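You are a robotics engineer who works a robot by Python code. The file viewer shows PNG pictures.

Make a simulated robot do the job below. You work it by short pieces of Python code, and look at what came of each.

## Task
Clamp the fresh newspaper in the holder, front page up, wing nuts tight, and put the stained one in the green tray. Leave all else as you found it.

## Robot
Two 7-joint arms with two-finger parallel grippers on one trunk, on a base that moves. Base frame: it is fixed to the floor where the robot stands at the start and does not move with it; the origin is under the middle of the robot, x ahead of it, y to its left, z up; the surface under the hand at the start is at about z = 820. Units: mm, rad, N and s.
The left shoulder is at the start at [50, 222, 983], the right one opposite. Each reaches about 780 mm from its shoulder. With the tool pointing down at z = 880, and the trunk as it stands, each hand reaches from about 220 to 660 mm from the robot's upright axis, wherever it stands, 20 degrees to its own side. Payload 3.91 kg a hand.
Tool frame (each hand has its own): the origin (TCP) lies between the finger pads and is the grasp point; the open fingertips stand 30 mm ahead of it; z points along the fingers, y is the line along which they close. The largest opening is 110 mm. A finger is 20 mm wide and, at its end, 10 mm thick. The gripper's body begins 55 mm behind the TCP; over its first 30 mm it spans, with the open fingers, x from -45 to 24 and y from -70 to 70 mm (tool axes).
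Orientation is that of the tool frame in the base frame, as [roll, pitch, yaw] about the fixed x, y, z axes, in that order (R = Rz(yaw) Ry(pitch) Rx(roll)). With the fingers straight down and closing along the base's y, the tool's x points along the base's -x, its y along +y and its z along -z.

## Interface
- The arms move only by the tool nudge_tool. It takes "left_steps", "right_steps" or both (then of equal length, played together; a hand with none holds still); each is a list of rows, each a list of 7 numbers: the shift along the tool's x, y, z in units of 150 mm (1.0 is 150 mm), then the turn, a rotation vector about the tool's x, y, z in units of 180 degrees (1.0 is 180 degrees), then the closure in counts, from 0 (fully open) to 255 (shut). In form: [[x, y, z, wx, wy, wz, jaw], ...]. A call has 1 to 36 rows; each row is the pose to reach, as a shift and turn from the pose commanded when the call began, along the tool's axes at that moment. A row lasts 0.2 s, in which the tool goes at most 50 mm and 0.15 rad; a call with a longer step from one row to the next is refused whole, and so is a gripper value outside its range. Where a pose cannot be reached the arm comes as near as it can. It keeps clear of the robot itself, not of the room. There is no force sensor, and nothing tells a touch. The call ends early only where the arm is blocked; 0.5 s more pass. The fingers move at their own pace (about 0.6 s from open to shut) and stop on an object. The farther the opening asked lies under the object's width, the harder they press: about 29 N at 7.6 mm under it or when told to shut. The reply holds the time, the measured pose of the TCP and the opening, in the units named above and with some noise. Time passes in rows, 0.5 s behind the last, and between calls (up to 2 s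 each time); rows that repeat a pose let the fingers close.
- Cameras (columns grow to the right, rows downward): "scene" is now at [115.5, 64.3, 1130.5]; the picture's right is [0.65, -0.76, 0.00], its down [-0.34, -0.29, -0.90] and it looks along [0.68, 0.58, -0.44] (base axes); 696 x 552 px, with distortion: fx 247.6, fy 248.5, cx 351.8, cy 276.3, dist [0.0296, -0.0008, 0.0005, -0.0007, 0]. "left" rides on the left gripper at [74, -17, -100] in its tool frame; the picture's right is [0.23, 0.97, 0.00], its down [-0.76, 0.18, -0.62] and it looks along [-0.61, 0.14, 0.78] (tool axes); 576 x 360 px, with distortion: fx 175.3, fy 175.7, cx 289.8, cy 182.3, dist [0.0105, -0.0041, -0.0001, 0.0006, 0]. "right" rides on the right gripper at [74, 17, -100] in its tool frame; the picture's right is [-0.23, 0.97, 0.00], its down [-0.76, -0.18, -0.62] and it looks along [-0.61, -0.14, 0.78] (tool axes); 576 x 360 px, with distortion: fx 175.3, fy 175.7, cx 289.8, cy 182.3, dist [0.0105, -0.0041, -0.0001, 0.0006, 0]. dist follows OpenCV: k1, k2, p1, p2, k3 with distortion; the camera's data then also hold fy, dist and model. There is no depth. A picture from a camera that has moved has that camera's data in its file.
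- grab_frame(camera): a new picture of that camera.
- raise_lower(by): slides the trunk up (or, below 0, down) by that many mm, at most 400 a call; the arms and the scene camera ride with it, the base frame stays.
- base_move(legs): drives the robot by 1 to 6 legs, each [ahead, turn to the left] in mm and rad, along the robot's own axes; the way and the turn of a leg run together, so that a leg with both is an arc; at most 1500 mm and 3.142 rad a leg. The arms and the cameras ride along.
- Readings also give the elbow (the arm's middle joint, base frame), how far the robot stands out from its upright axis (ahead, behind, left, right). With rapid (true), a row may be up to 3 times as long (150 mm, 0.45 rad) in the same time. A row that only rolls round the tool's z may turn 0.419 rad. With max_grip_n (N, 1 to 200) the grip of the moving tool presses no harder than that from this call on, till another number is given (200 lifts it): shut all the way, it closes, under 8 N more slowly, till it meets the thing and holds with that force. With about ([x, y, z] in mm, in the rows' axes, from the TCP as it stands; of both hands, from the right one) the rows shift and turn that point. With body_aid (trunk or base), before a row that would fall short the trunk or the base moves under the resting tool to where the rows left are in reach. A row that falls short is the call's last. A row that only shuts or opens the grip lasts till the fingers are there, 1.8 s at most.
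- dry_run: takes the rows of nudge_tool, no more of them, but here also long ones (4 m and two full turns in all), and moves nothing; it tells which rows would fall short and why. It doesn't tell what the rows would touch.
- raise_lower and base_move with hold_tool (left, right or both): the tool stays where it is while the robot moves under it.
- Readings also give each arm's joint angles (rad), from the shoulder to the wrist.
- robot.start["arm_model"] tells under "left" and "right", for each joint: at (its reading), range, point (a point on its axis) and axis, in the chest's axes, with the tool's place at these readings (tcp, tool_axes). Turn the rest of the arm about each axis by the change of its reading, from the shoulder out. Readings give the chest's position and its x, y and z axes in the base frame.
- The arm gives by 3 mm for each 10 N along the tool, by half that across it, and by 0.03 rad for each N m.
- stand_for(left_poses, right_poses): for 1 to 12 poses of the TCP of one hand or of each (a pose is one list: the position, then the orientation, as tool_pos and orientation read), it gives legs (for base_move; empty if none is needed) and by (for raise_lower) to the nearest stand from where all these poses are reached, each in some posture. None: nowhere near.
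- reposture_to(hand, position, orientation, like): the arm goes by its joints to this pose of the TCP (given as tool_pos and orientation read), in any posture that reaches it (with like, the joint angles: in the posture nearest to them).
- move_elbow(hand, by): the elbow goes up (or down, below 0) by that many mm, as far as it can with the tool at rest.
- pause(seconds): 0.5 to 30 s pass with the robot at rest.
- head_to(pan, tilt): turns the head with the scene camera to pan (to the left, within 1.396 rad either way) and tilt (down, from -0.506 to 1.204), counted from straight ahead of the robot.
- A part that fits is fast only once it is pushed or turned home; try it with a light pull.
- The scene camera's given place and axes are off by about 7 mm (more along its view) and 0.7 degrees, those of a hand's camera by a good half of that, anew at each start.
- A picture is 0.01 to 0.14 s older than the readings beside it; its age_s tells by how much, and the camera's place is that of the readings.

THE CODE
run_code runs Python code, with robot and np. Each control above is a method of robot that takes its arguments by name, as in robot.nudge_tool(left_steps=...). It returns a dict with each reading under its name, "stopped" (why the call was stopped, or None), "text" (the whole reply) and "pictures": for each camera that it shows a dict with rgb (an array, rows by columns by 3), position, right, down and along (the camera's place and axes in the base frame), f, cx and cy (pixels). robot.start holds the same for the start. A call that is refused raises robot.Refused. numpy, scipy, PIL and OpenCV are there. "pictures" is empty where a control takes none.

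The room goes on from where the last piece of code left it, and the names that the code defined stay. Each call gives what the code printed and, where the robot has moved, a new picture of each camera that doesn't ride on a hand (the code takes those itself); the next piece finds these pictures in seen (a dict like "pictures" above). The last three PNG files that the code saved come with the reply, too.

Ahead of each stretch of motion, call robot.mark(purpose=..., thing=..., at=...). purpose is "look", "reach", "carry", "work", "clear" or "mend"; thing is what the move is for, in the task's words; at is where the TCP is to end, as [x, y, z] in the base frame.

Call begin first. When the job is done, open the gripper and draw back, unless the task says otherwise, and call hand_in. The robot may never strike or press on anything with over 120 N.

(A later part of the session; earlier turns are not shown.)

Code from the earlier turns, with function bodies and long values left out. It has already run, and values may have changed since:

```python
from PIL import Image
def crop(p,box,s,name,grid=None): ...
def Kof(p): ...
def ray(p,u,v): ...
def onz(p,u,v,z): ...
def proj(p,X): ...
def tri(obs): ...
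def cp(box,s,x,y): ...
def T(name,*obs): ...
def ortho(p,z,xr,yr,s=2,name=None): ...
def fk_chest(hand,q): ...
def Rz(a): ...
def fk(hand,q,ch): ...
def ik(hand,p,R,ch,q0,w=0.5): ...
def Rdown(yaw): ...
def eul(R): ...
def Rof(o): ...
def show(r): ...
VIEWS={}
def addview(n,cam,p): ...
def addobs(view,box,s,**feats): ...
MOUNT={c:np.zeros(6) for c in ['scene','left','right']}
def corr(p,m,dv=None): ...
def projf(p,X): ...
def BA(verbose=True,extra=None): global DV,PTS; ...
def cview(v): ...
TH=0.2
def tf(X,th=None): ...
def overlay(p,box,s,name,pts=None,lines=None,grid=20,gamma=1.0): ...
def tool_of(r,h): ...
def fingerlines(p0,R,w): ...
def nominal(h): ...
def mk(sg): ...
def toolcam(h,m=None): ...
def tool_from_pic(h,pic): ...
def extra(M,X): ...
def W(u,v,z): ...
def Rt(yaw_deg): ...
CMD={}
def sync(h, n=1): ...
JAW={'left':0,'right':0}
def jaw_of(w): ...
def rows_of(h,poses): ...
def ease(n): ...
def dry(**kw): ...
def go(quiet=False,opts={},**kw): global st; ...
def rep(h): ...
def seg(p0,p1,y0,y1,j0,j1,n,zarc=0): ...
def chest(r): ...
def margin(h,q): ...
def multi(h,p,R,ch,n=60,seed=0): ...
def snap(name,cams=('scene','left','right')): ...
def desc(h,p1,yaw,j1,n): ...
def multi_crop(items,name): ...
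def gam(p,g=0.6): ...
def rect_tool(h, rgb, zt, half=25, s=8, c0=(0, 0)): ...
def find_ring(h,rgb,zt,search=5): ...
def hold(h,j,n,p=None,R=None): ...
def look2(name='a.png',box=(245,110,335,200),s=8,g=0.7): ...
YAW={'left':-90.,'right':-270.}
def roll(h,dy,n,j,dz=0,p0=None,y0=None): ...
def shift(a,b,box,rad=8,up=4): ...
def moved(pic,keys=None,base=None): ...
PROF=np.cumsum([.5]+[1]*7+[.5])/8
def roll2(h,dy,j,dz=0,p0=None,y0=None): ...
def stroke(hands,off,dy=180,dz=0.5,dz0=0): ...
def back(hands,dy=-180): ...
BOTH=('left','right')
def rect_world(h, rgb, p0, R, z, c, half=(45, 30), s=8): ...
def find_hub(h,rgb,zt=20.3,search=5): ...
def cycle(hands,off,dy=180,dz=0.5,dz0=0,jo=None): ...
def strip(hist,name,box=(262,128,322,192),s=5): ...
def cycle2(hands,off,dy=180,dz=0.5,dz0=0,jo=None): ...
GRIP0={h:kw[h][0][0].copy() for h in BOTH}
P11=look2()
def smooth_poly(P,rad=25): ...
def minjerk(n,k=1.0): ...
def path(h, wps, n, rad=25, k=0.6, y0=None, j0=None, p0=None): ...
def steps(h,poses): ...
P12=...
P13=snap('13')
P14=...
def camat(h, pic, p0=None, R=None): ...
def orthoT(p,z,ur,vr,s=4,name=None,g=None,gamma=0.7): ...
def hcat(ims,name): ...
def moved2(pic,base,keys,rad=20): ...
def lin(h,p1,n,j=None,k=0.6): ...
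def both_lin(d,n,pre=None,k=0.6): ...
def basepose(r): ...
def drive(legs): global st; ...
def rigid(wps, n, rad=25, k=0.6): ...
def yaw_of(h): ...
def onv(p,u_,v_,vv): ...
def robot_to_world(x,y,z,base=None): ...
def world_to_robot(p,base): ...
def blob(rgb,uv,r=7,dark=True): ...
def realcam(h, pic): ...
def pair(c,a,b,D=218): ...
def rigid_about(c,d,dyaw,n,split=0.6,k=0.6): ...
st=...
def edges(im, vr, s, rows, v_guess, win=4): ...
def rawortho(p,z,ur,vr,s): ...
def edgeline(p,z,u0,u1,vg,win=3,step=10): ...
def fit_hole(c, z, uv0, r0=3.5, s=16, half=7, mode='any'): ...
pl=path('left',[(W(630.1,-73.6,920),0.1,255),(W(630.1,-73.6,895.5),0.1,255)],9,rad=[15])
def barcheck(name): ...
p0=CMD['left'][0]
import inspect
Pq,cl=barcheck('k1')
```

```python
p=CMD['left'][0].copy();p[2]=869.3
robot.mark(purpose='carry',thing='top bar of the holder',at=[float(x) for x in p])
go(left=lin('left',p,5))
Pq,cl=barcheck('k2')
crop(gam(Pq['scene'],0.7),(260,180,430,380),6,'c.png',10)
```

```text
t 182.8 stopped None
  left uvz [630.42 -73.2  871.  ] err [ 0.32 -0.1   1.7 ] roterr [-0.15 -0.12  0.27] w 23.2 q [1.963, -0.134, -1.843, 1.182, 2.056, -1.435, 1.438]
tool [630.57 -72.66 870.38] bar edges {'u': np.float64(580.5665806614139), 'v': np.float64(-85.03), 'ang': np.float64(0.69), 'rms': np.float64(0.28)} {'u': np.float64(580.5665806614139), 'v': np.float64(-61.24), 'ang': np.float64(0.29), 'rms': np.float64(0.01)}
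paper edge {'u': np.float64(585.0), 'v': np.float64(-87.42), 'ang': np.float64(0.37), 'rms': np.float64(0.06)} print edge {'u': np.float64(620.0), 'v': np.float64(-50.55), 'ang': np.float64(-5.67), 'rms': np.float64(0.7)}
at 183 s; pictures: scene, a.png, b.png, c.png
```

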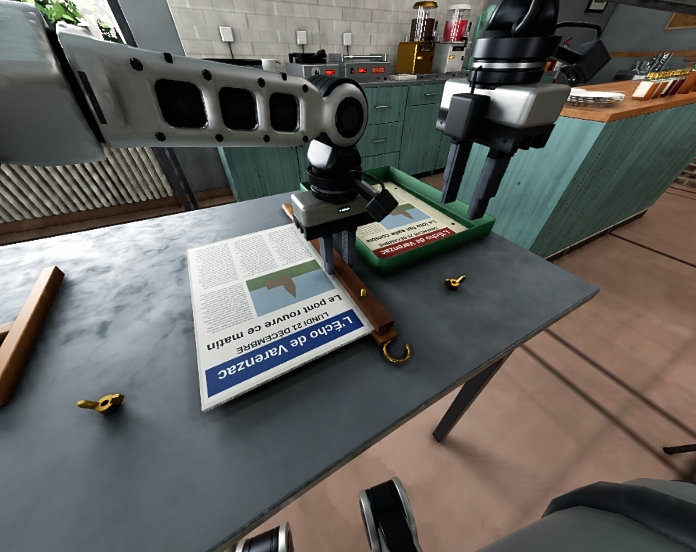

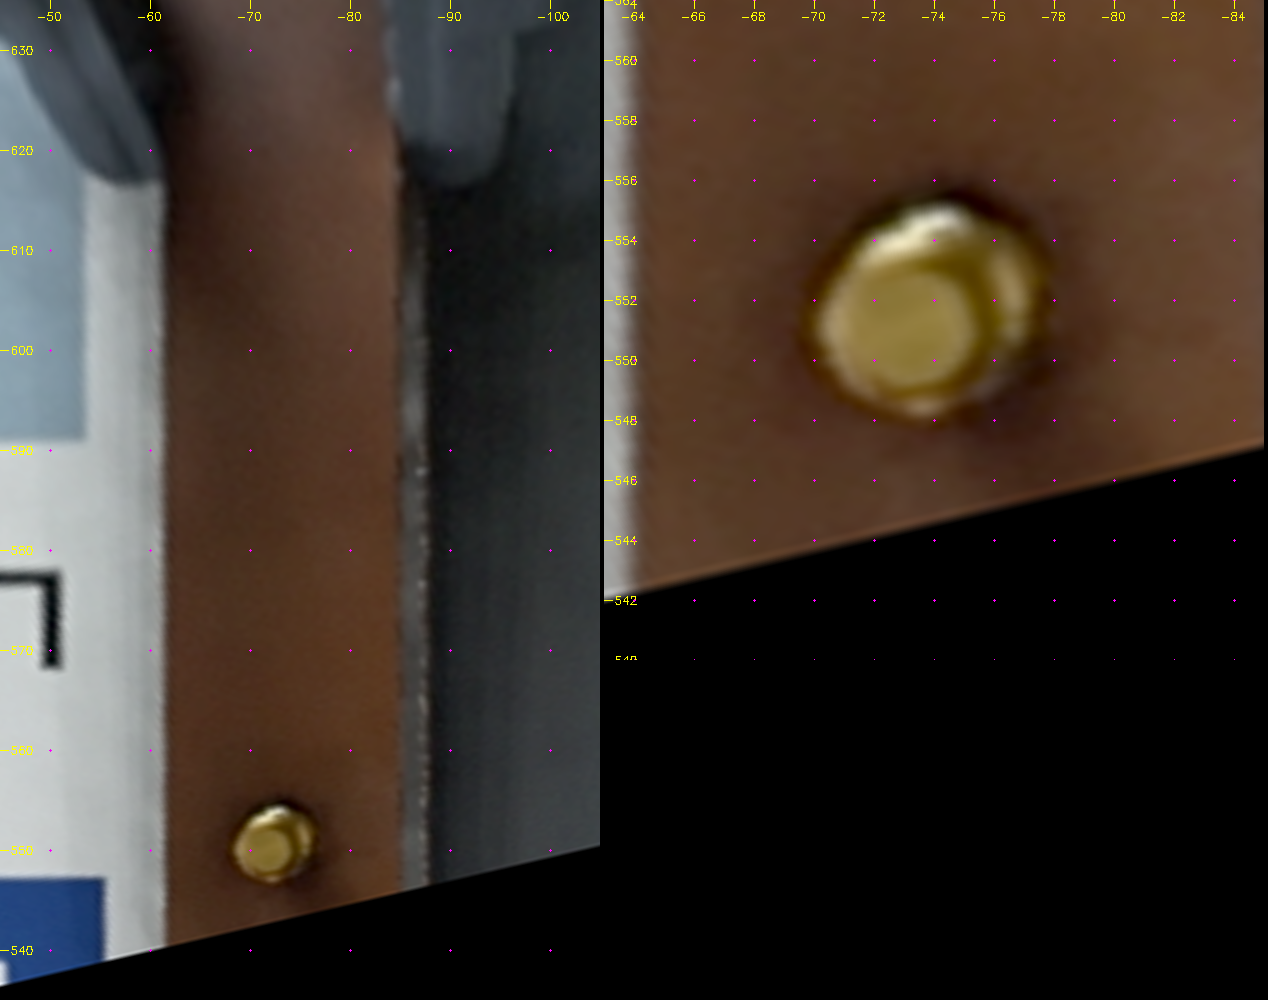

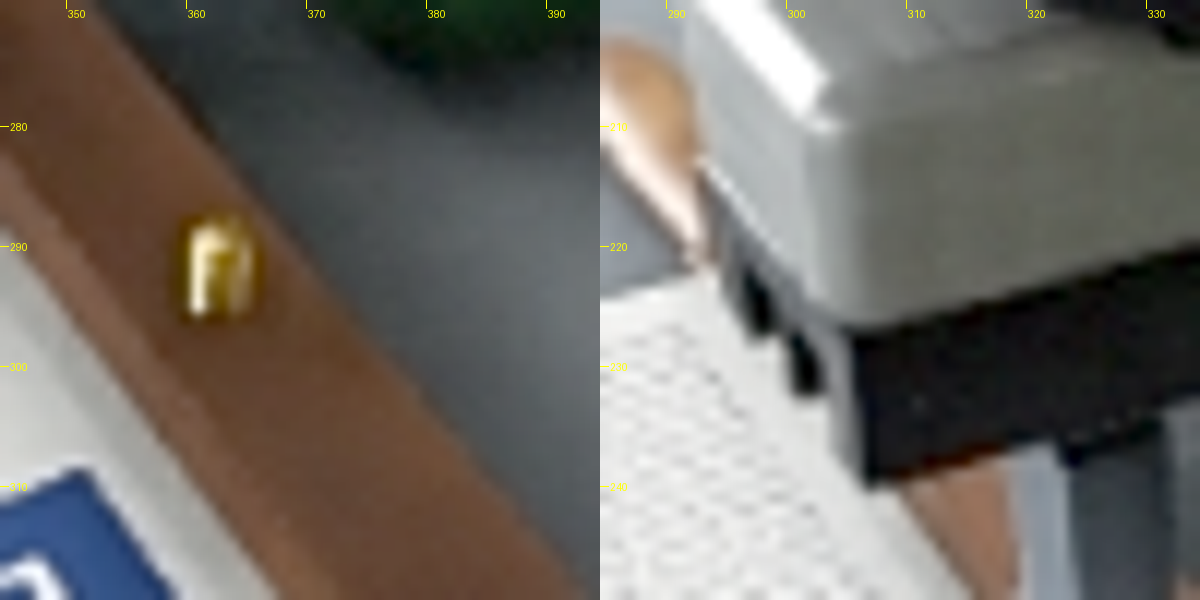

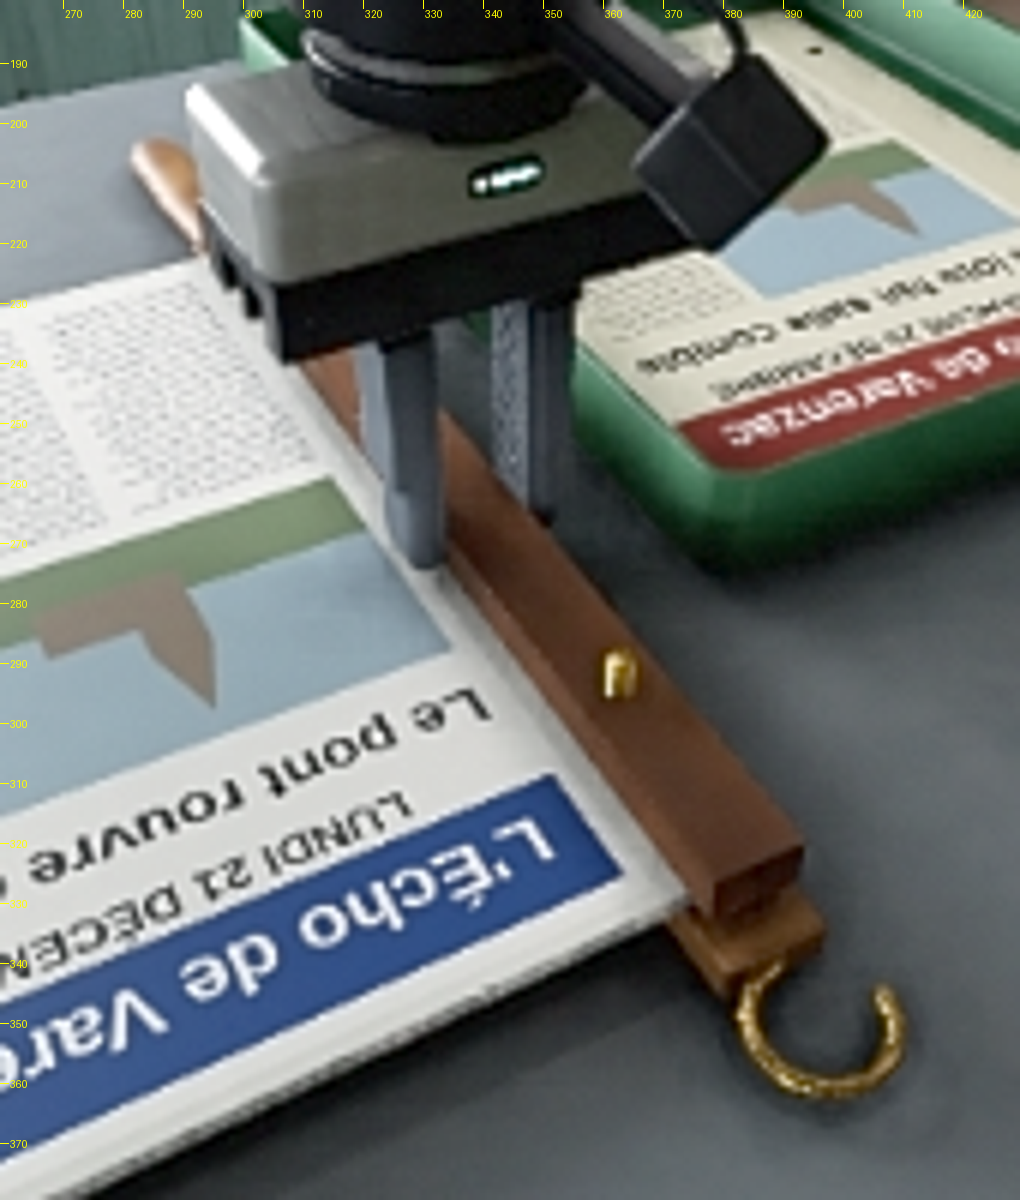

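```python
for h in BOTH: print(h,[j['range'] for j in robot.start['arm_model'][h]['joints']] if 'joints' in robot.start['arm_model'][h] else robot.start['arm_model'][h])
print(st['right_joint angles'],st['left_joint angles'])
cs=corr(Pq['scene'],MOUNT['scene']);cr=realcam('right',Pq['right'])
hcat([orthoT(cr,831,(485,555),(-265,-195),8,gamma=0.7),orthoT(cs,831,(485,555),(-265,-195),8,gamma=0.7),orthoT(cs,831,(525,595),(200,270),8,gamma=0.7)],'a.png')
Image.fromarray(gam(Pq['right'],0.7)['rgb']).resize((1152,720)).save('b.png')
```

```text
left {'at': [-0.27698, 2.13017, 0.43302, 1.63572, 2.11359, -1.63153, 0.28152], 'range': [[-1.15192, 2.96706], [-0.40143, 2.56563], [-2.56563, 2.56563], [0.03491, 2.51327], [-2.86234, 2.86234], [-2.00713, 2.00713], [-3.00197, 3.00197]], 'point': [[50.0, 157.8, 0.0], [50.0, 222.2, 0.0], [63.0, 297.9, 45.6], [112.6, 470.0, 153.8], [205.1, 461.1, 169.7], [392.9, 406.8, 181.6], [392.9, 406.8, 126.6]], 'axis': [[0.0, -1.0, 0.0], [0.9619, 0.0, -0.2734], [-0.1451, -0.8476, -0.5105], [0.1933, 0.4817, -0.8547], [-0.9589, 0.2772, -0.0607], [-0.2778, -0.9607, 0.0001], [0.0, 0.0001, 1.0]], 'slides': [False, False, False, False, False, False, False], 'tcp': [392.9, 406.8, -8.4], 'tool_axes': [[-1.0, -0.0001, 0.0], [-0.0001, 1.0, -0.0001], [0.0, -0.0001, -1.0]]}
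right {'at': [1.93033, -0.0384, -1.39626, 1.27898, -1.26292, 1.81724, -1.75388], 'range': [[-1.15192, 2.96706], [-0.40143, 2.56563], [-2.56563, 2.56563], [0.03491, 2.51327], [-2.86234, 2.86234], [-2.00713, 2.00713], [-3.00197, 3.00197]], 'point': [[50.0, -157.8, 0.0], [50.0, -222.2, 0.0], [133.5, -218.8, 31.4], [326.4, -191.1, 107.6], [361.2, -108.2, 136.0], [395.8, 78.5, 183.8], [395.8, 78.5, 128.8]], 'axis': [[0.0, -1.0, 0.0], [0.3518, 0.0, -0.9361], [0.9354, 0.0383, 0.3516], [-0.3403, -0.1734, 0.9242], [0.1767, 0.9535, 0.244], [-0.9833, 0.1822, 0.0], [0.0, 0.0001, -1.0]], 'slides': [False, False, False, False, False, False, False], 'tcp': [395.8, 78.6, -6.2], 'tool_axes': [[-1.0, 0.0001, 0.0], [0.0001, 1.0, 0.0001], [0.0, 0.0001, -1.0]]}
[2.405, 0.974, -1.953, 1.868, -1.052, 1.758, 2.306] [1.963, -0.134, -1.843, 1.182, 2.056, -1.435, 1.438]
at 183 s; pictures: a.png, b.png
```

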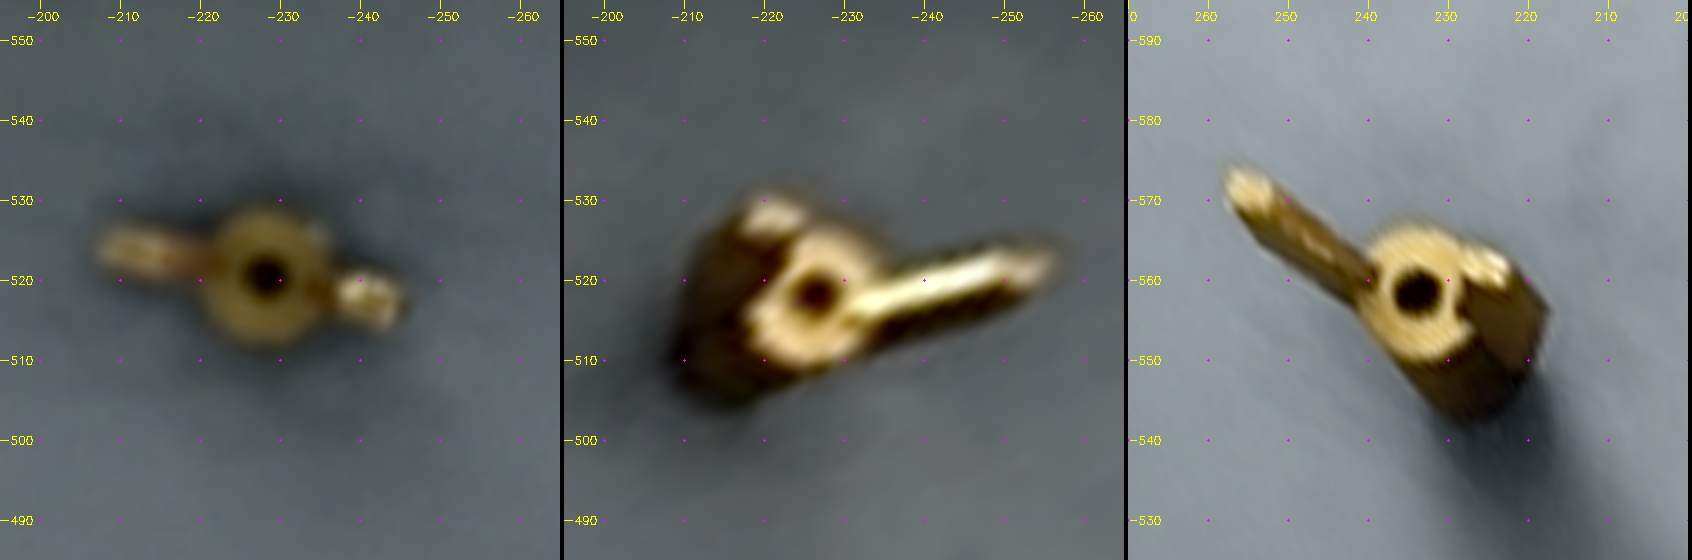

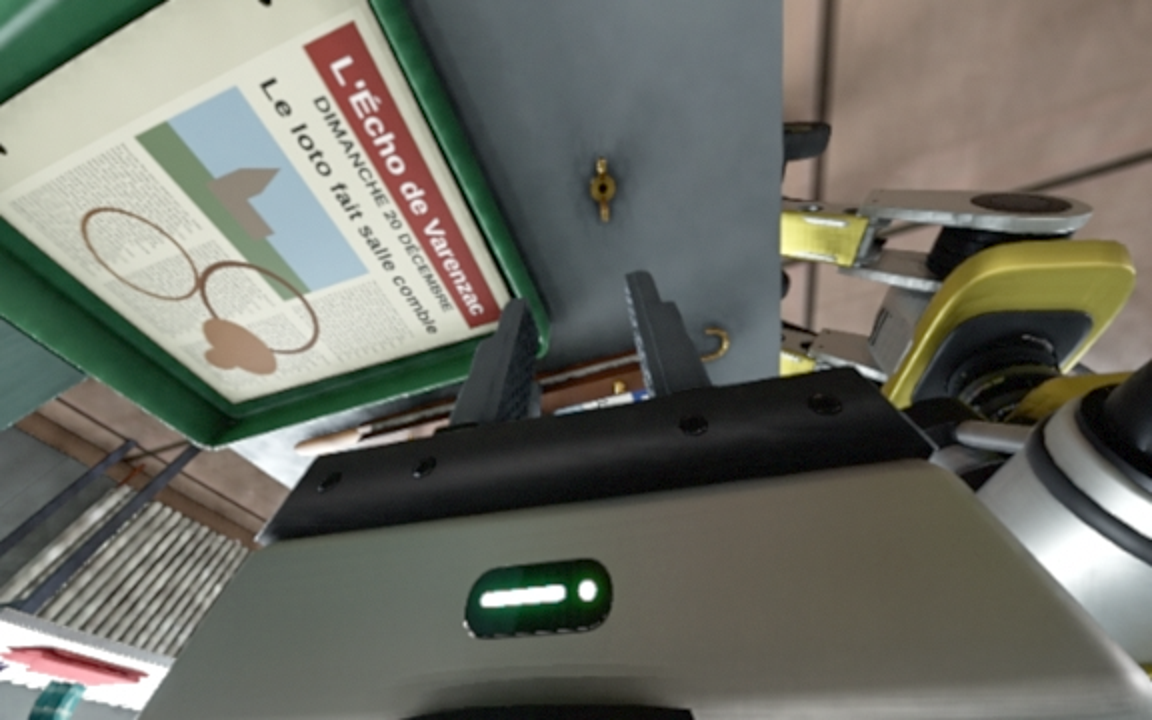

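```python
print([k for k in st.keys()])
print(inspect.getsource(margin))
def chest(r): 
    return (np.array(r['chest_position'],float),np.array([r['chest_x'],r['chest_y'],r['chest_z']],float).T) if 'chest_position' in r else None
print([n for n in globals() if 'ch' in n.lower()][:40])
print(st['text'])
```

```text
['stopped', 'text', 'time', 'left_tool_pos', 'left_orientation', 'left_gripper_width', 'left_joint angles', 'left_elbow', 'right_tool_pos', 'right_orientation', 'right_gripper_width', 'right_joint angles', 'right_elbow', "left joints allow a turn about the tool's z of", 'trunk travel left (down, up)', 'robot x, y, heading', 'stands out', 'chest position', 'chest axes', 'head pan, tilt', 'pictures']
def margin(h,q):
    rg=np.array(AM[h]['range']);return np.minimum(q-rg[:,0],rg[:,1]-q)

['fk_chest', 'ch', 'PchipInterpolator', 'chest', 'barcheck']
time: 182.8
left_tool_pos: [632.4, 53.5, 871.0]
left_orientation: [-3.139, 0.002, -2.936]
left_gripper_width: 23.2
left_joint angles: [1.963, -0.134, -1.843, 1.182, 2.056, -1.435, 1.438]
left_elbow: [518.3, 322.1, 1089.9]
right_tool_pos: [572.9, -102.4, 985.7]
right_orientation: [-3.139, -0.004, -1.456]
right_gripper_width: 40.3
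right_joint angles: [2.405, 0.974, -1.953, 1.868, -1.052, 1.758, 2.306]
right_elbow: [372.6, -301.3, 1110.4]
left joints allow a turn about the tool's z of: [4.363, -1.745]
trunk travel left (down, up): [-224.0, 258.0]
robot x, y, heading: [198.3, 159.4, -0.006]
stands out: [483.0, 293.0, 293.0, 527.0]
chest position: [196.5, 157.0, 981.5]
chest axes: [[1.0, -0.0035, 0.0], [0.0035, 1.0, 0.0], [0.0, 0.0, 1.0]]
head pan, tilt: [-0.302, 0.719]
at 183 s; pictures: none, as the robot has not moved
```

```python
def chest(r): return (np.array(r['chest position'],float),np.array(r['chest axes'],float).T)
ch=chest(st)
for h,pts in (('left',[((558.5,234,853),80),((558.5,234,853),-100),((551,-73,883),80),((551,-73,883),60),((551,-73,883),-100),((551,-73,883),-120)]),('right',[((520.6,-228.4,853),-280),((768.5,-72.5,883),-100),((768.5,-72.5,883),-280),((768.5,-72.5,883),-260)])):
    q0=np.array(st[h+'_joint angles']);y0=YAW[h]
    for p,y in pts:
        qq=q0.copy();qq[6]+=np.radians(y-y0)*(1 if h=='left' else -1)
        q,e=ik(h,W(*p),Rt(y),ch,qq,w=0.2);pp,RR,P=fk(h,q,ch)
        print(h,p,y,q.round(2),round(e,2),'elbow',tf(P[3]).round(0),'wrist',tf(P[5]).round(0))
L=[(W(630,-73,910),Rt(10),160),(W(558.5,234,910),Rt(80),160),(W(558.5,234,853),Rt(80),160),(W(558.5,234,910),Rt(80),160),(W(551,-73,910),Rt(70),160),(W(551,-73,883),Rt(70),160),(W(551,-73,883),Rt(-20),160),(W(551,-73,883),Rt(-110),160)]
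Rr=[(W(530,-220,930),Rt(-278),160),(W(520.6,-228.4,880),Rt(-280),160),(W(520.6,-228.4,853),Rt(-280),160),(W(560,-200,920),Rt(-220),160),(W(768.5,-72.5,910),Rt(-100),160),(W(768.5,-72.5,883),Rt(-100),160),(W(768.5,-72.5,883),Rt(-190),160),(W(768.5,-72.5,883),Rt(-280),160)]
d=dry(left=L,right=Rr)
```

```text
left (558.5, 234, 853) 80 [ 2.15  0.96 -1.95  2.35  1.88 -1.43  2.9 ] 0.0 elbow [ 521.  518. 1078.] wrist [ 559.  234. 1043.]
left (558.5, 234, 853) -100 [ 2.15  0.96 -1.95  2.35  1.88 -1.43 -0.24] 0.0 elbow [ 521.  518. 1078.] wrist [ 558.  234. 1043.]
left (551, -73, 883) 80 [ 2.16 -0.16 -1.89  1.43  2.23 -1.3   3.  ] 0.0 elbow [ 545.  208. 1137.] wrist [ 551.  -73. 1073.]
left (551, -73, 883) 60 [ 2.06 -0.13 -1.78  1.43  2.1  -1.39  2.71] 0.0 elbow [ 561.  212. 1115.] wrist [ 551.  -73. 1073.]
left (551, -73, 883) -100 [ 2.06 -0.13 -1.78  1.43  2.1  -1.39 -0.08] 0.0 elbow [ 561.  212. 1115.] wrist [ 551.  -73. 1073.]
left (551, -73, 883) -120 [ 2.06 -0.13 -1.78  1.43  2.1  -1.39 -0.43] 0.0 elbow [ 561.  212. 1115.] wrist [ 551.  -73. 1073.]
right (520.6, -228.4, 853) -280 [ 2.23  1.16 -2.1   2.12 -1.32  1.51  2.43] 0.0 elbow [ 286. -396. 1056.] wrist [ 521. -228. 1043.]
right (768.5, -72.5, 883) -100 [ 1.9   0.11 -1.95  0.85 -1.1   1.55 -0.93] 0.0 elbow [ 503. -186. 1071.] wrist [ 768.  -72. 1073.]
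right (768.5, -72.5, 883) -280 [ 1.9   0.11 -1.95  0.85 -1.1   1.55  2.21] 0.0 elbow [ 503. -185. 1071.] wrist [ 769.  -73. 1073.]
right (768.5, -72.5, 883) -260 [ 1.9   0.11 -1.95  0.85 -1.1   1.55  1.86] 0.0 elbow [ 503. -185. 1071.] wrist [ 769.  -72. 1073.]
left hand would fall short: row 5 (row 5: the arm would meet the other arm; short by 14.0 mm and 0.0 rad; another posture of the arm reaches the last pose; with body_aid the robot looks for a place from which the rows are in reach)
right hand would fall short: row 5 (row 5: the arm would meet the other arm; short by 6.0 mm and 0.052 rad; the last pose is in reach with the trunk moved by 50.0 mm; with body_aid the robot looks for a place from which the rows are in reach)
at 183 s; pictures: scene
```

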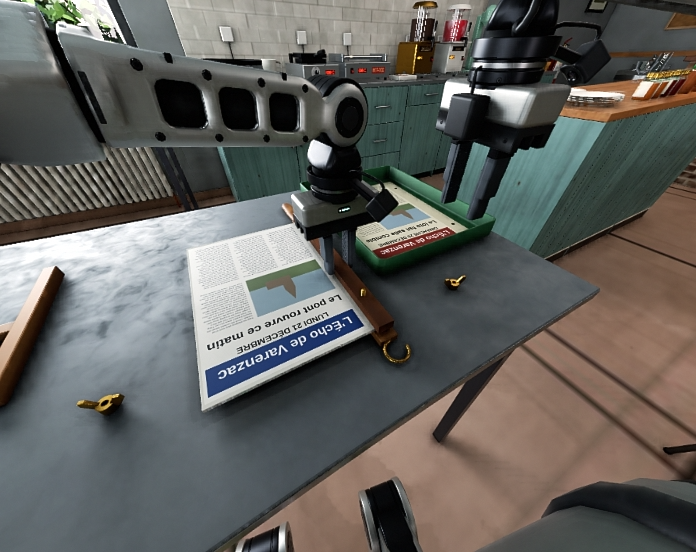

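```python
last=None
for n,(c,p) in VIEWS.items():
    if c=='scene':
        x=tf(np.array(p['position'])).round(0);a=tf(np.array(p['along']));hd=round(np.degrees(np.arctan2(a[1],a[0])))
        key=(tuple((x/8).round()),hd)
        if key!=last: print(n,x,hd,round(np.degrees(np.arcsin(-a[2]))))
        last=key
def segdist(a,b,c,d):
    t=np.linspace(0,1,40)[:,None];A=a+(b-a)*t;B_=c+(d-c)*t
    return np.linalg.norm(A[:,None]-B_[None],axis=2).min()
def stand_eval(u,v,phi,zc=981.5):
    chh=(W(u,v,zc),Rz(TH+np.radians(phi)));out={}
    for h,p,y,q0 in (('left',(551,-73,884),-20,[2.06,-0.13,-1.78,1.43,2.1,-1.39,1.3]),('right',(768.5,-72.5,884),-190,[1.9,0.3,-1.95,1.2,-1.1,1.55,0.6])):
        q,e=ik(h,W(*p),Rt(y),chh,q0,w=0.3);out[h]=(q,e,fk(h,q,chh)[2])
    Lp,Rp=out['left'][2],out['right'][2]
    dmin=min(segdist(Rp[3],Rp[5],Lp[5],Lp[5]-[0,0,130]),segdist(Rp[3],Rp[5],Lp[3],Lp[5]))
    return dmin,out
for ahead in (0,30,60,90):
  for turn in (-20,-10,0,10,20):
    phi=-11.7+turn;m=np.radians(-11.7+turn/2)
    u,v=224.9+ahead*np.cos(m),115.8+ahead*np.sin(m)
    dm,o=stand_eval(u,v,phi)
    print(ahead,turn,'uv',round(u),round(v),'clear',round(dm),'L',o['left'][0].round(2),round(o['left'][1],1),'R',o['right'][0].round(2),round(o['right'][1],1),'Relbow',tf(o['right'][2][3]).round(0))
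```

```text
S0 [ 126.   40. 1130.] 29 26
S0b [ 125.  -30. 1103.] -14 43
S1 [ 326.   13. 1106.] 6 41
S22 [ 357.  -25. 1105.] -9 41
S24 [ 356.  -25. 1105.] -9 41
S25 [ 357.  -25. 1104.] -9 41
S26 [ 354.  123. 1104.] -2 41
S33 [ 343.   63. 1105.] -29 41
0 -20 uv 225 116 clear 33 L [ 2.14  0.27 -1.9   1.78  2.09 -1.33  1.56] 0.0 R [ 1.75 -0.4  -1.57  0.37 -1.45  1.6   0.4 ] 30.9 Relbow [ 444. -122. 1030.]
0 -10 uv 225 116 clear 14 L [ 2.09  0.06 -1.84  1.61  2.1  -1.35  1.44] 0.0 R [ 1.77 -0.37 -1.95  0.14 -1.1   1.69  0.3 ] 0.7 Relbow [ 483.  -91. 1029.]
0 0 uv 225 116 clear 85 L [ 2.06 -0.14 -1.78  1.43  2.1  -1.39  1.32] 0.0 R [ 1.9   0.12 -1.94  0.86 -1.11  1.55  0.64] 0.0 Relbow [ 503. -186. 1071.]
0 10 uv 225 116 clear 114 L [ 2.05 -0.34 -1.73  1.25  2.1  -1.43  1.19] 0.0 R [ 1.98  0.43 -1.99  1.17 -1.14  1.51  0.79] 0.0 Relbow [ 523. -224. 1084.]
0 20 uv 225 116 clear 162 L [ 1.93 -0.4  -1.57  1.25  1.92 -1.46  1.15] 23.8 R [ 2.06  0.73 -2.04  1.41 -1.19  1.51  0.9 ] 0.0 Relbow [ 541. -250. 1084.]
30 -20 uv 253 105 clear 43 L [ 2.18  0.26 -1.88  1.87  2.11 -1.29  1.65] 0.0 R [ 1.76 -0.4  -1.57  0.41 -1.43  1.66  0.45] 12.6 Relbow [ 472. -133. 1032.]
30 -10 uv 254 107 clear 76 L [ 2.13  0.07 -1.82  1.71  2.11 -1.32  1.53] 0.0 R [ 1.88 -0.11 -1.9   0.74 -1.09  1.57  0.6 ] 0.0 Relbow [ 498. -174. 1066.]
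30 0 uv 254 110 clear 110 L [ 2.09 -0.13 -1.76  1.53  2.11 -1.36  1.41] 0.0 R [ 1.95  0.21 -1.94  1.1  -1.11  1.51  0.77] 0.0 Relbow [ 520. -218. 1084.]
30 10 uv 255 112 clear 132 L [ 2.08 -0.32 -1.71  1.36  2.11 -1.4   1.28] 0.0 R [ 2.02  0.51 -1.99  1.36 -1.15  1.48  0.89] 0.0 Relbow [ 540. -247. 1092.]
30 20 uv 255 115 clear 170 L [ 1.97 -0.4  -1.57  1.34  1.96 -1.43  1.23] 21.1 R [ 2.1   0.8  -2.04  1.57 -1.21  1.51  0.99] 0.0 Relbow [ 557. -269. 1085.]
60 -20 uv 281 94 clear 62 L [ 2.21  0.25 -1.86  1.96  2.12 -1.26  1.73] 0.0 R [ 1.88 -0.36 -1.87  0.59 -1.08  1.59  0.53] 0.0 Relbow [ 493. -156. 1058.]
60 -10 uv 282 99 clear 103 L [ 2.16  0.06 -1.8   1.79  2.12 -1.29  1.62] 0.0 R [ 1.93 -0.01 -1.89  1.   -1.09  1.51  0.73] 0.0 Relbow [ 515. -210. 1081.]
60 0 uv 284 104 clear 129 L [ 2.13 -0.13 -1.74  1.63  2.12 -1.33  1.5 ] 0.0 R [ 1.99  0.29 -1.94  1.29 -1.12  1.47  0.87] 0.0 Relbow [ 537. -243. 1094.]
60 10 uv 284 109 clear 147 L [ 2.11 -0.32 -1.68  1.46  2.12 -1.37  1.37] 0.0 R [ 2.06  0.57 -1.99  1.52 -1.15  1.46  0.98] 0.0 Relbow [ 557. -267. 1097.]
60 20 uv 285 114 clear 179 L [ 2.02 -0.4  -1.57  1.43  2.01 -1.39  1.31] 20.2 R [ 2.14  0.87 -2.03  1.72 -1.22  1.51  1.07] 0.0 Relbow [ 574. -286. 1084.]
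90 -20 uv 309 83 clear 95 L [ 2.24  0.23 -1.84  2.04  2.14 -1.23  1.82] 0.0 R [ 1.93 -0.24 -1.84  0.89 -1.08  1.53  0.69] 0.0 Relbow [ 509. -199. 1077.]
90 -10 uv 311 90 clear 125 L [ 2.19  0.04 -1.77  1.87  2.14 -1.26  1.7 ] 0.0 R [ 1.97  0.06 -1.88  1.2  -1.09  1.47  0.85] 0.0 Relbow [ 532. -237. 1093.]
90 0 uv 313 98 clear 146 L [ 2.16 -0.14 -1.71  1.71  2.14 -1.3   1.58] 0.0 R [ 2.03  0.34 -1.93  1.45 -1.12  1.44  0.97] 0.0 Relbow [ 555. -264. 1102.]
90 10 uv 314 105 clear 161 L [ 2.14 -0.32 -1.65  1.54  2.13 -1.34  1.46] 0.0 R [ 2.1   0.63 -1.99  1.67 -1.16  1.45  1.07] 0.0 Relbow [ 575. -284. 1101.]
90 20 uv 315 113 clear 187 L [ 2.09 -0.4  -1.57  1.51  2.06 -1.33  1.38] 20.8 R [ 2.16  0.93 -2.02  1.85 -1.23  1.52  1.15] 0.0 Relbow [ 592. -301. 1082.]
at 183 s; pictures: none, as the robot has not moved
```

```python
crop(gam(Pq['right'],0.7),(370,20,576,300),4,'a.png',20)
crop(gam(Pq['scene'],0.6),(200,420,696,552),3,'b.png',20)
print(robot.start['text'][:1500])
print([n for n in VIEWS])
```

```text
time: 0.0
left_tool_pos: [393.3, 406.7, 975.0]
left_orientation: [3.14, -0.001, -3.141]
left_gripper_width: 109.9
left_joint angles: [-0.278, 2.131, 0.433, 1.635, 2.114, -1.632, 0.281]
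left_elbow: [112.7, 469.6, 1133.4]
right_tool_pos: [395.7, 78.7, 977.4]
right_orientation: [3.141, 0.001, -3.141]
right_gripper_width: 109.8
right_joint angles: [1.93, -0.038, -1.396, 1.279, -1.264, 1.817, -1.754]
right_elbow: [323.4, -191.5, 1087.2]
trunk travel left (down, up): [-225.0, 257.0]
robot x, y, heading: [-1.8, 0.3, 0.001]
stands out: [441.0, 293.0, 539.0, 293.0]
chest position: [-0.5, 1.1, 982.6]
chest axes: [[1.0, 0.0, 0.0], [0.0, 1.0, 0.0], [0.0, 0.0, 1.0]]
head pan, tilt: [0.705, 0.459]
['S0', 'L0', 'R0', 'S0b', 'S1', 'L1', 'R1', 'S2', 'R2', 'L3', 'S4', 'L4', 'R4', 'S5', 'L5', 'R5', 'S7', 'S12', 'L12', 'R12', 'S13', 'L13', 'R13', 'S14', 'L14', 'R14', 'S15', 'L15', 'R15', 'S16', 'L16', 'R16', 'S17', 'L17', 'R17', 'S18', 'L18', 'R18', 'S19', 'L19', 'R19', 'S20', 'L20', 'R20', 'S21', 'L21', 'R21', 'S22', 'L22', 'R22', 'S23', 'L23', 'R23', 'S24', 'L24', 'R24', 'S25', 'S26', 'L26', 'R26', 'S27', 'L27', 'R27', 'S28', 'L28', 'R28', 'S29', 'L29', 'R29', 'S30', 'L30', 'R30', 'S31', 'L31', 'R31', 'S32', 'L32', 'R32', 'S33', 'L33', 'R33', 'S34', 'L34', 'R34', 'S35', 'L35', 'R35', 'S36', 'L36', 'R36', 'Sk1', 'Lk1', 'Rk1', 'Sk2', 'Lk2', 'Rk2']
at 183 s; pictures: a.png, b.png
```

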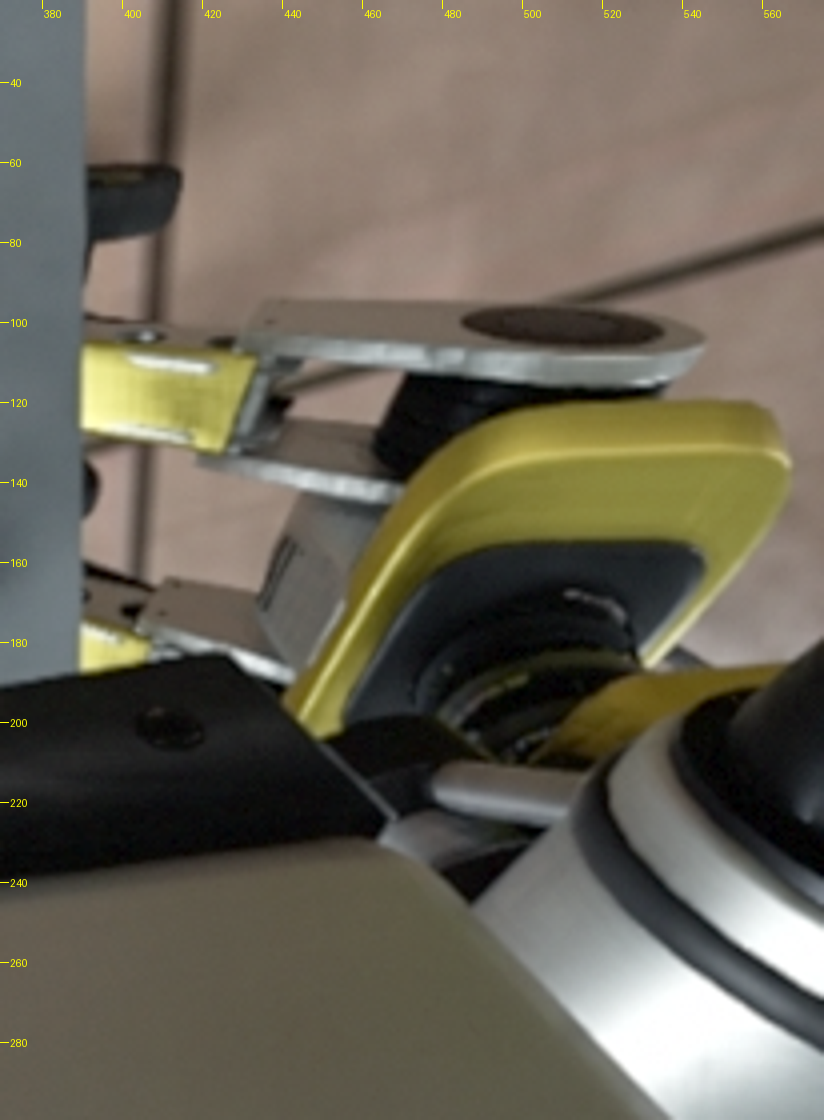

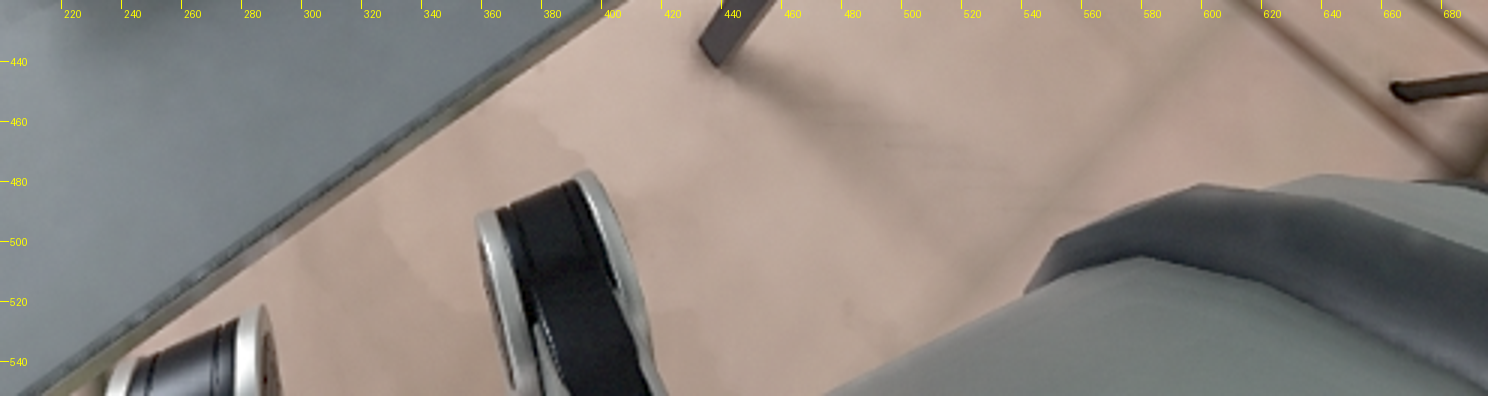

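```python
J38=jaw_of(38)
p0=CMD['left'][0]
NLp=W(558.5,234,882);NRp=W(520.6,-228.4,882)
robot.mark(purpose='clear',thing='top bar of the holder',at=[float(x) for x in p0+[0,0,40]])
Lp=hold('left',J38,2)+path('left',[(p0+[0,0,48],0.05,J38),(W(562,220,917),72,J38),(NLp,75,J38)],19,rad=[22,18],k=0.5,j0=J38)
Rp=hold('right',JAW['right'],9)+path('right',[(NRp,-280,J38)],12)
print(len(Lp),len(Rp),steps('left',Lp),steps('right',Rp))
print([ (tf(p).round(0).tolist()) for p,_,_ in Lp])
d=dry(left=Lp,right=Rp)
```

```text
21 21 (np.float64(30.4), 0.131) (np.float64(14.6), 0.013)
[[630.0, -73.0, 869.0], [630.0, -73.0, 869.0], [630.0, -73.0, 872.0], [630.0, -73.0, 882.0], [630.0, -73.0, 896.0], [628.0, -66.0, 910.0], [624.0, -47.0, 916.0], [619.0, -25.0, 917.0], [613.0, 0.0, 917.0], [607.0, 28.0, 917.0], [600.0, 57.0, 917.0], [593.0, 86.0, 917.0], [586.0, 116.0, 917.0], [580.0, 143.0, 917.0], [574.0, 168.0, 917.0], [569.0, 191.0, 917.0], [564.0, 210.0, 916.0], [561.0, 223.0, 906.0], [560.0, 229.0, 893.0], [559.0, 233.0, 885.0], [559.0, 234.0, 882.0]]
every row is in reach
at 183 s; pictures: scene
```

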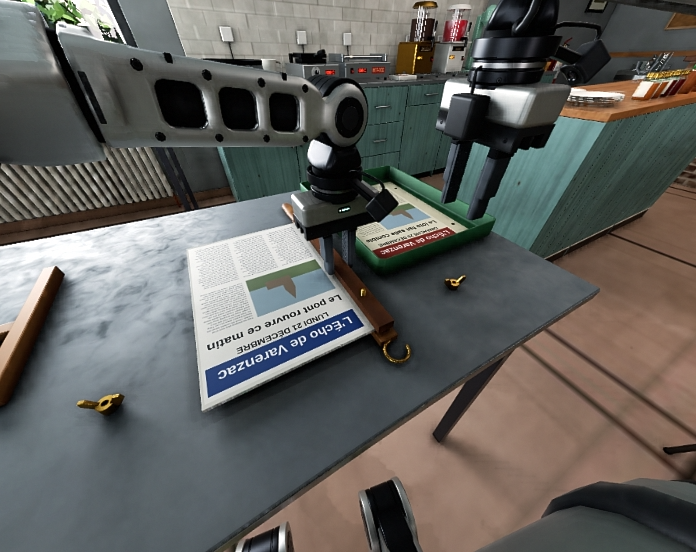

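```python
robot.mark(purpose='clear',thing='top bar of the holder',at=[float(x) for x in p0])
go(left=Lp[:1])
robot.mark(purpose='reach',thing='wing nuts',at=[float(x) for x in W(558.5,234,853.2)])
go(left=Lp[2:],right=Rp[2:])
YAW['left']=75;YAW['right']=-280
Pn=snap('k3')
for h in BOTH:
    zt=882-831.0
    c=realcam(h,Pn[h]);print(h,find_hub(h,Pn[h]['rgb'],zt),find_ring(h,Pn[h]['rgb'],zt))
hcat([gam({'rgb':rect_tool(h,Pn[h]['rgb'],51,30,8)},0.7)['rgb'] for h in BOTH],'a.png')
crop(gam(Pn['scene'],0.7),(260,180,430,380),6,'b.png',10)
```

```text
t 183.4 stopped None
  left uvz [630.36 -72.99 870.9 ] err [0.26 0.11 1.6 ] roterr [-0.26 -0.    0.1 ] w 38.1 q [1.962, -0.133, -1.841, 1.182, 2.056, -1.438, 1.433]
t 187.6 stopped None
  left uvz [559.72 234.88 879.9 ] err [ 1.22  0.88 -2.1 ] roterr [-0.09  0.12 -0.31] w 38.1 q [2.459, 0.883, -2.185, 2.316, 2.053, -1.326, 2.709]
  right uvz [ 521.62 -228.89  881.9 ] err [ 1.02 -0.49 -0.1 ] roterr [-0.28  0.08 -0.1 ] w 38.1 q [2.262, 1.148, -2.051, 2.098, -1.264, 1.581, 2.428]
left (array([-0.25,  0.25]), np.float64(0.09)) (array([-1.  ,  0.38]), np.float64(0.9))
right (array([0.75, 1.5 ]), np.float64(0.098)) (array([0.5 , 1.38]), np.float64(0.93))
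at 188 s; pictures: scene, a.png, b.png
```

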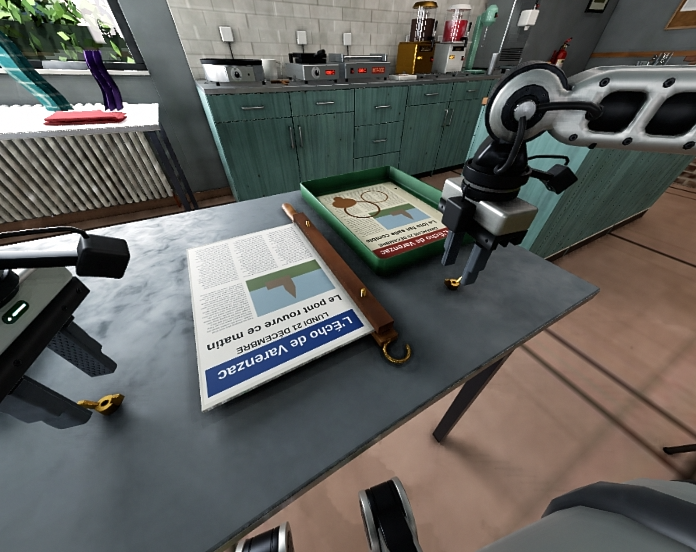

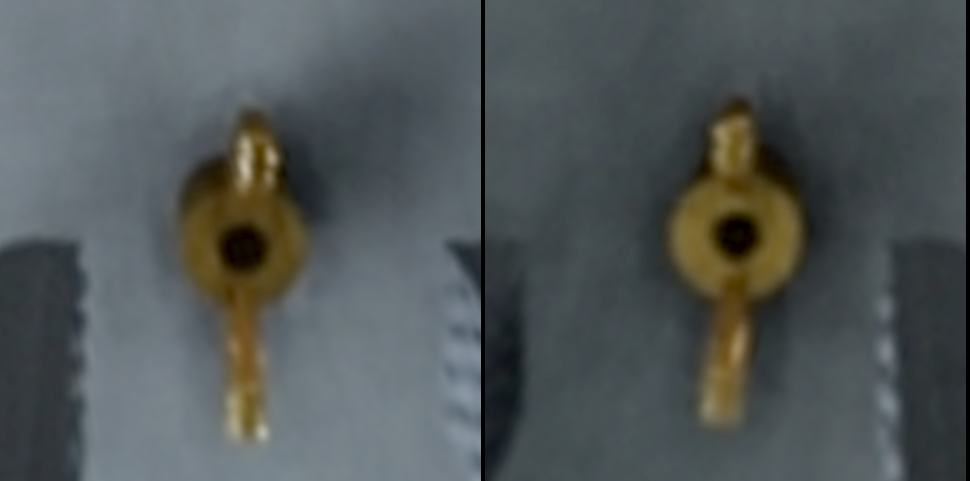

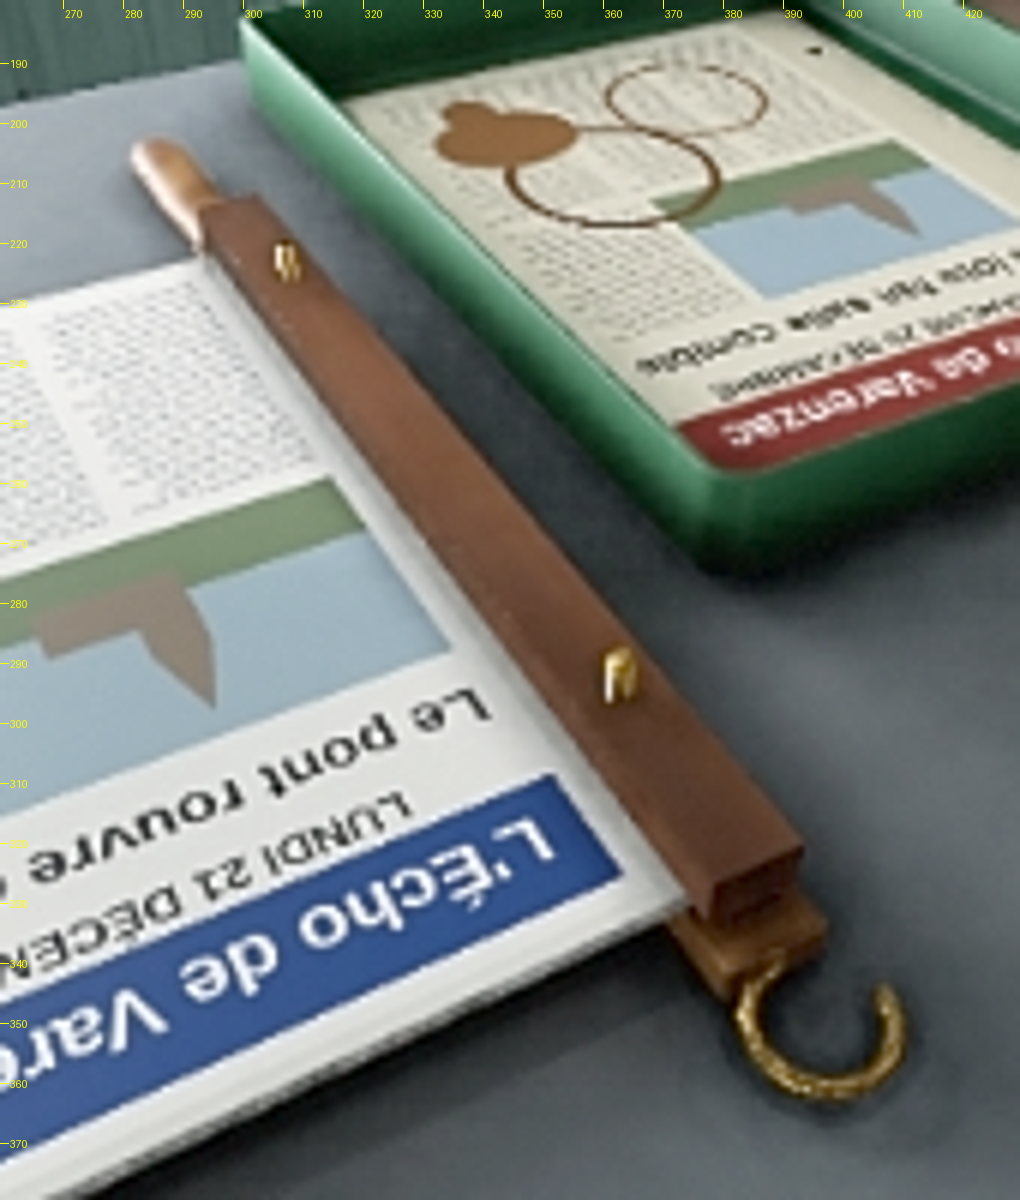

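```python
def meanpose(h,n=1):
    ps=[tool_of(st,h)[0]]
    for i in range(n):
        pic=robot.grab_frame(camera=h)['pictures'][h];ps.append(tool_from_pic(h,pic)[0])
    return np.array(ps)
for h in BOTH: print(h,np.array([tf(p) for p in meanpose(h,4)]).round(2))
off={'left':(-0.3,0.3),'right':(0.3,1.4)}
tg={}
for h in BOTH:
    p=CMD[h][0]+CMD[h][1]@np.array([*off[h],0.]);p[2]=853.6 if h=='left' else 853.2;tg[h]=p
go(**{h:lin(h,tg[h],5) for h in BOTH})
o={h:robot.grab_frame(camera=h)['pictures'][h] for h in BOTH}
for h in BOTH: print(h,find_hub(h,o[h]['rgb'],22.2),find_ring(h,o[h]['rgb'],22.2),tf(tool_from_pic(h,o[h])[0]))
hcat([gam({'rgb':rect_tool(h,o[h]['rgb'],22.2,30,8)},0.7)['rgb'] for h in BOTH],'a.png')
```

```text
left [[559.72 234.88 879.9 ]
 [559.3  235.09 880.55]
 [559.3  235.09 880.55]
 [559.3  235.09 880.55]
 [559.3  235.09 880.55]]
right [[ 521.62 -228.89  881.9 ]
 [ 521.17 -227.18  882.39]
 [ 521.17 -227.18  882.39]
 [ 521.17 -227.18  882.39]
 [ 521.17 -227.18  882.39]]
t 188.9 stopped None
  left uvz [558.17 235.3  853.3 ] err [-0.11  0.93 -0.3 ] roterr [-0.09  0.12 -0.31] w 38.1 q [2.4, 0.88, -2.225, 2.349, 1.962, -1.264, 2.745]
  right uvz [ 520.31 -229.34  852.9 ] err [ 1.14 -0.89 -0.3 ] roterr [-0.33  0.09 -0.04] w 38.1 q [2.227, 1.155, -2.107, 2.128, -1.323, 1.51, 2.438]
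left (array([ 1.12, -0.62]), np.float64(0.084)) (array([ 0.5, -0.5]), np.float64(0.9)) [559.5  234.91 852.69]
right (array([2.25, 0.62]), np.float64(0.106)) (array([2.38, 0.75]), np.float64(1.01)) [ 520.62 -227.3   853.58]
at 189 s; pictures: scene, a.png
```

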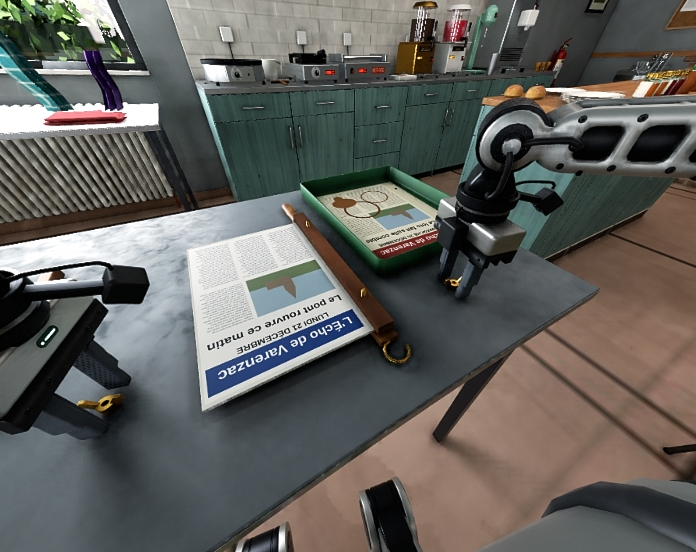

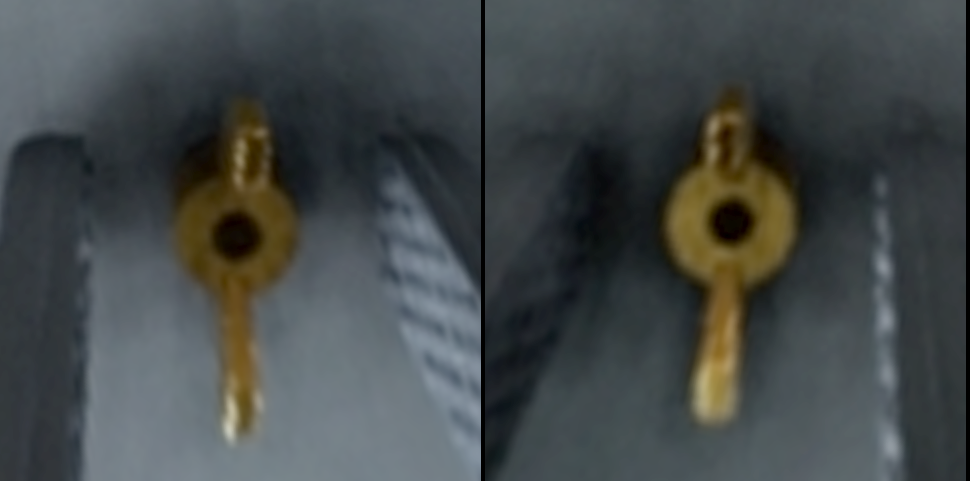

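```python
print(GRIP0 if not isinstance(GRIP0,dict) else {k:(type(v), getattr(v,'shape',None)) for k,v in GRIP0.items()})
ims=[]
for h in BOTH:
    row=[]
    for nm,PP_ in (('P11',P11),('P12',P12),('P13',P13),('P14',P14)):
        if h in PP_:
            print(h,nm,find_hub(h,PP_[h]['rgb'],22.2),find_ring(h,PP_[h]['rgb'],22.2),tf(tool_from_pic(h,PP_[h])[0]))
            row.append(gam({'rgb':rect_tool(h,PP_[h]['rgb'],22.2,25,6)},0.7)['rgb'])
    row.append(gam({'rgb':rect_tool(h,o[h]['rgb'],22.2,25,6)},0.7)['rgb'])
    ims.append(np.hstack(row))
Image.fromarray(np.vstack(ims)).save('a.png')
```

```text
{'left': (<class 'numpy.ndarray'>, (3,)), 'right': (<class 'numpy.ndarray'>, (3,))}
left P11 (array([1.88, 1.62]), np.float64(0.02)) (array([ 0.12, -0.12]), np.float64(0.5)) [550.79 -88.5  890.68]
left P12 (array([1.25, 1.  ]), np.float64(0.069)) (array([0.12, 0.  ]), np.float64(0.93)) [558.7  235.12 853.84]
left P13 (array([ 0.75, -0.88]), np.float64(0.11)) (array([ 0.5 , -0.88]), np.float64(1.06)) [560.1  234.64 853.14]
left P14 (array([-1.75, -5.  ]), np.float64(0.007)) (array([5., 5.]), np.float64(0.13)) [659.66 -89.88 893.75]
right P11 (array([ 0.25, -0.5 ]), np.float64(0.04)) (array([-0.75,  0.25]), np.float64(0.6)) [770.97 -87.25 890.99]
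right P12 (array([-0.88, -0.12]), np.float64(0.029)) (array([-0.75,  0.38]), np.float64(0.56)) [ 520.03 -229.37  853.22]
right P13 (array([0.  , 0.25]), np.float64(0.113)) (array([0.  , 0.12]), np.float64(1.0)) [ 520.07 -229.26  853.23]
right P14 (array([-3.62, -5.  ]), np.float64(0.003)) (array([2.75, 4.62]), np.float64(0.01)) [ 618.76 -289.22  945.32]
at 189 s; pictures: a.png
```

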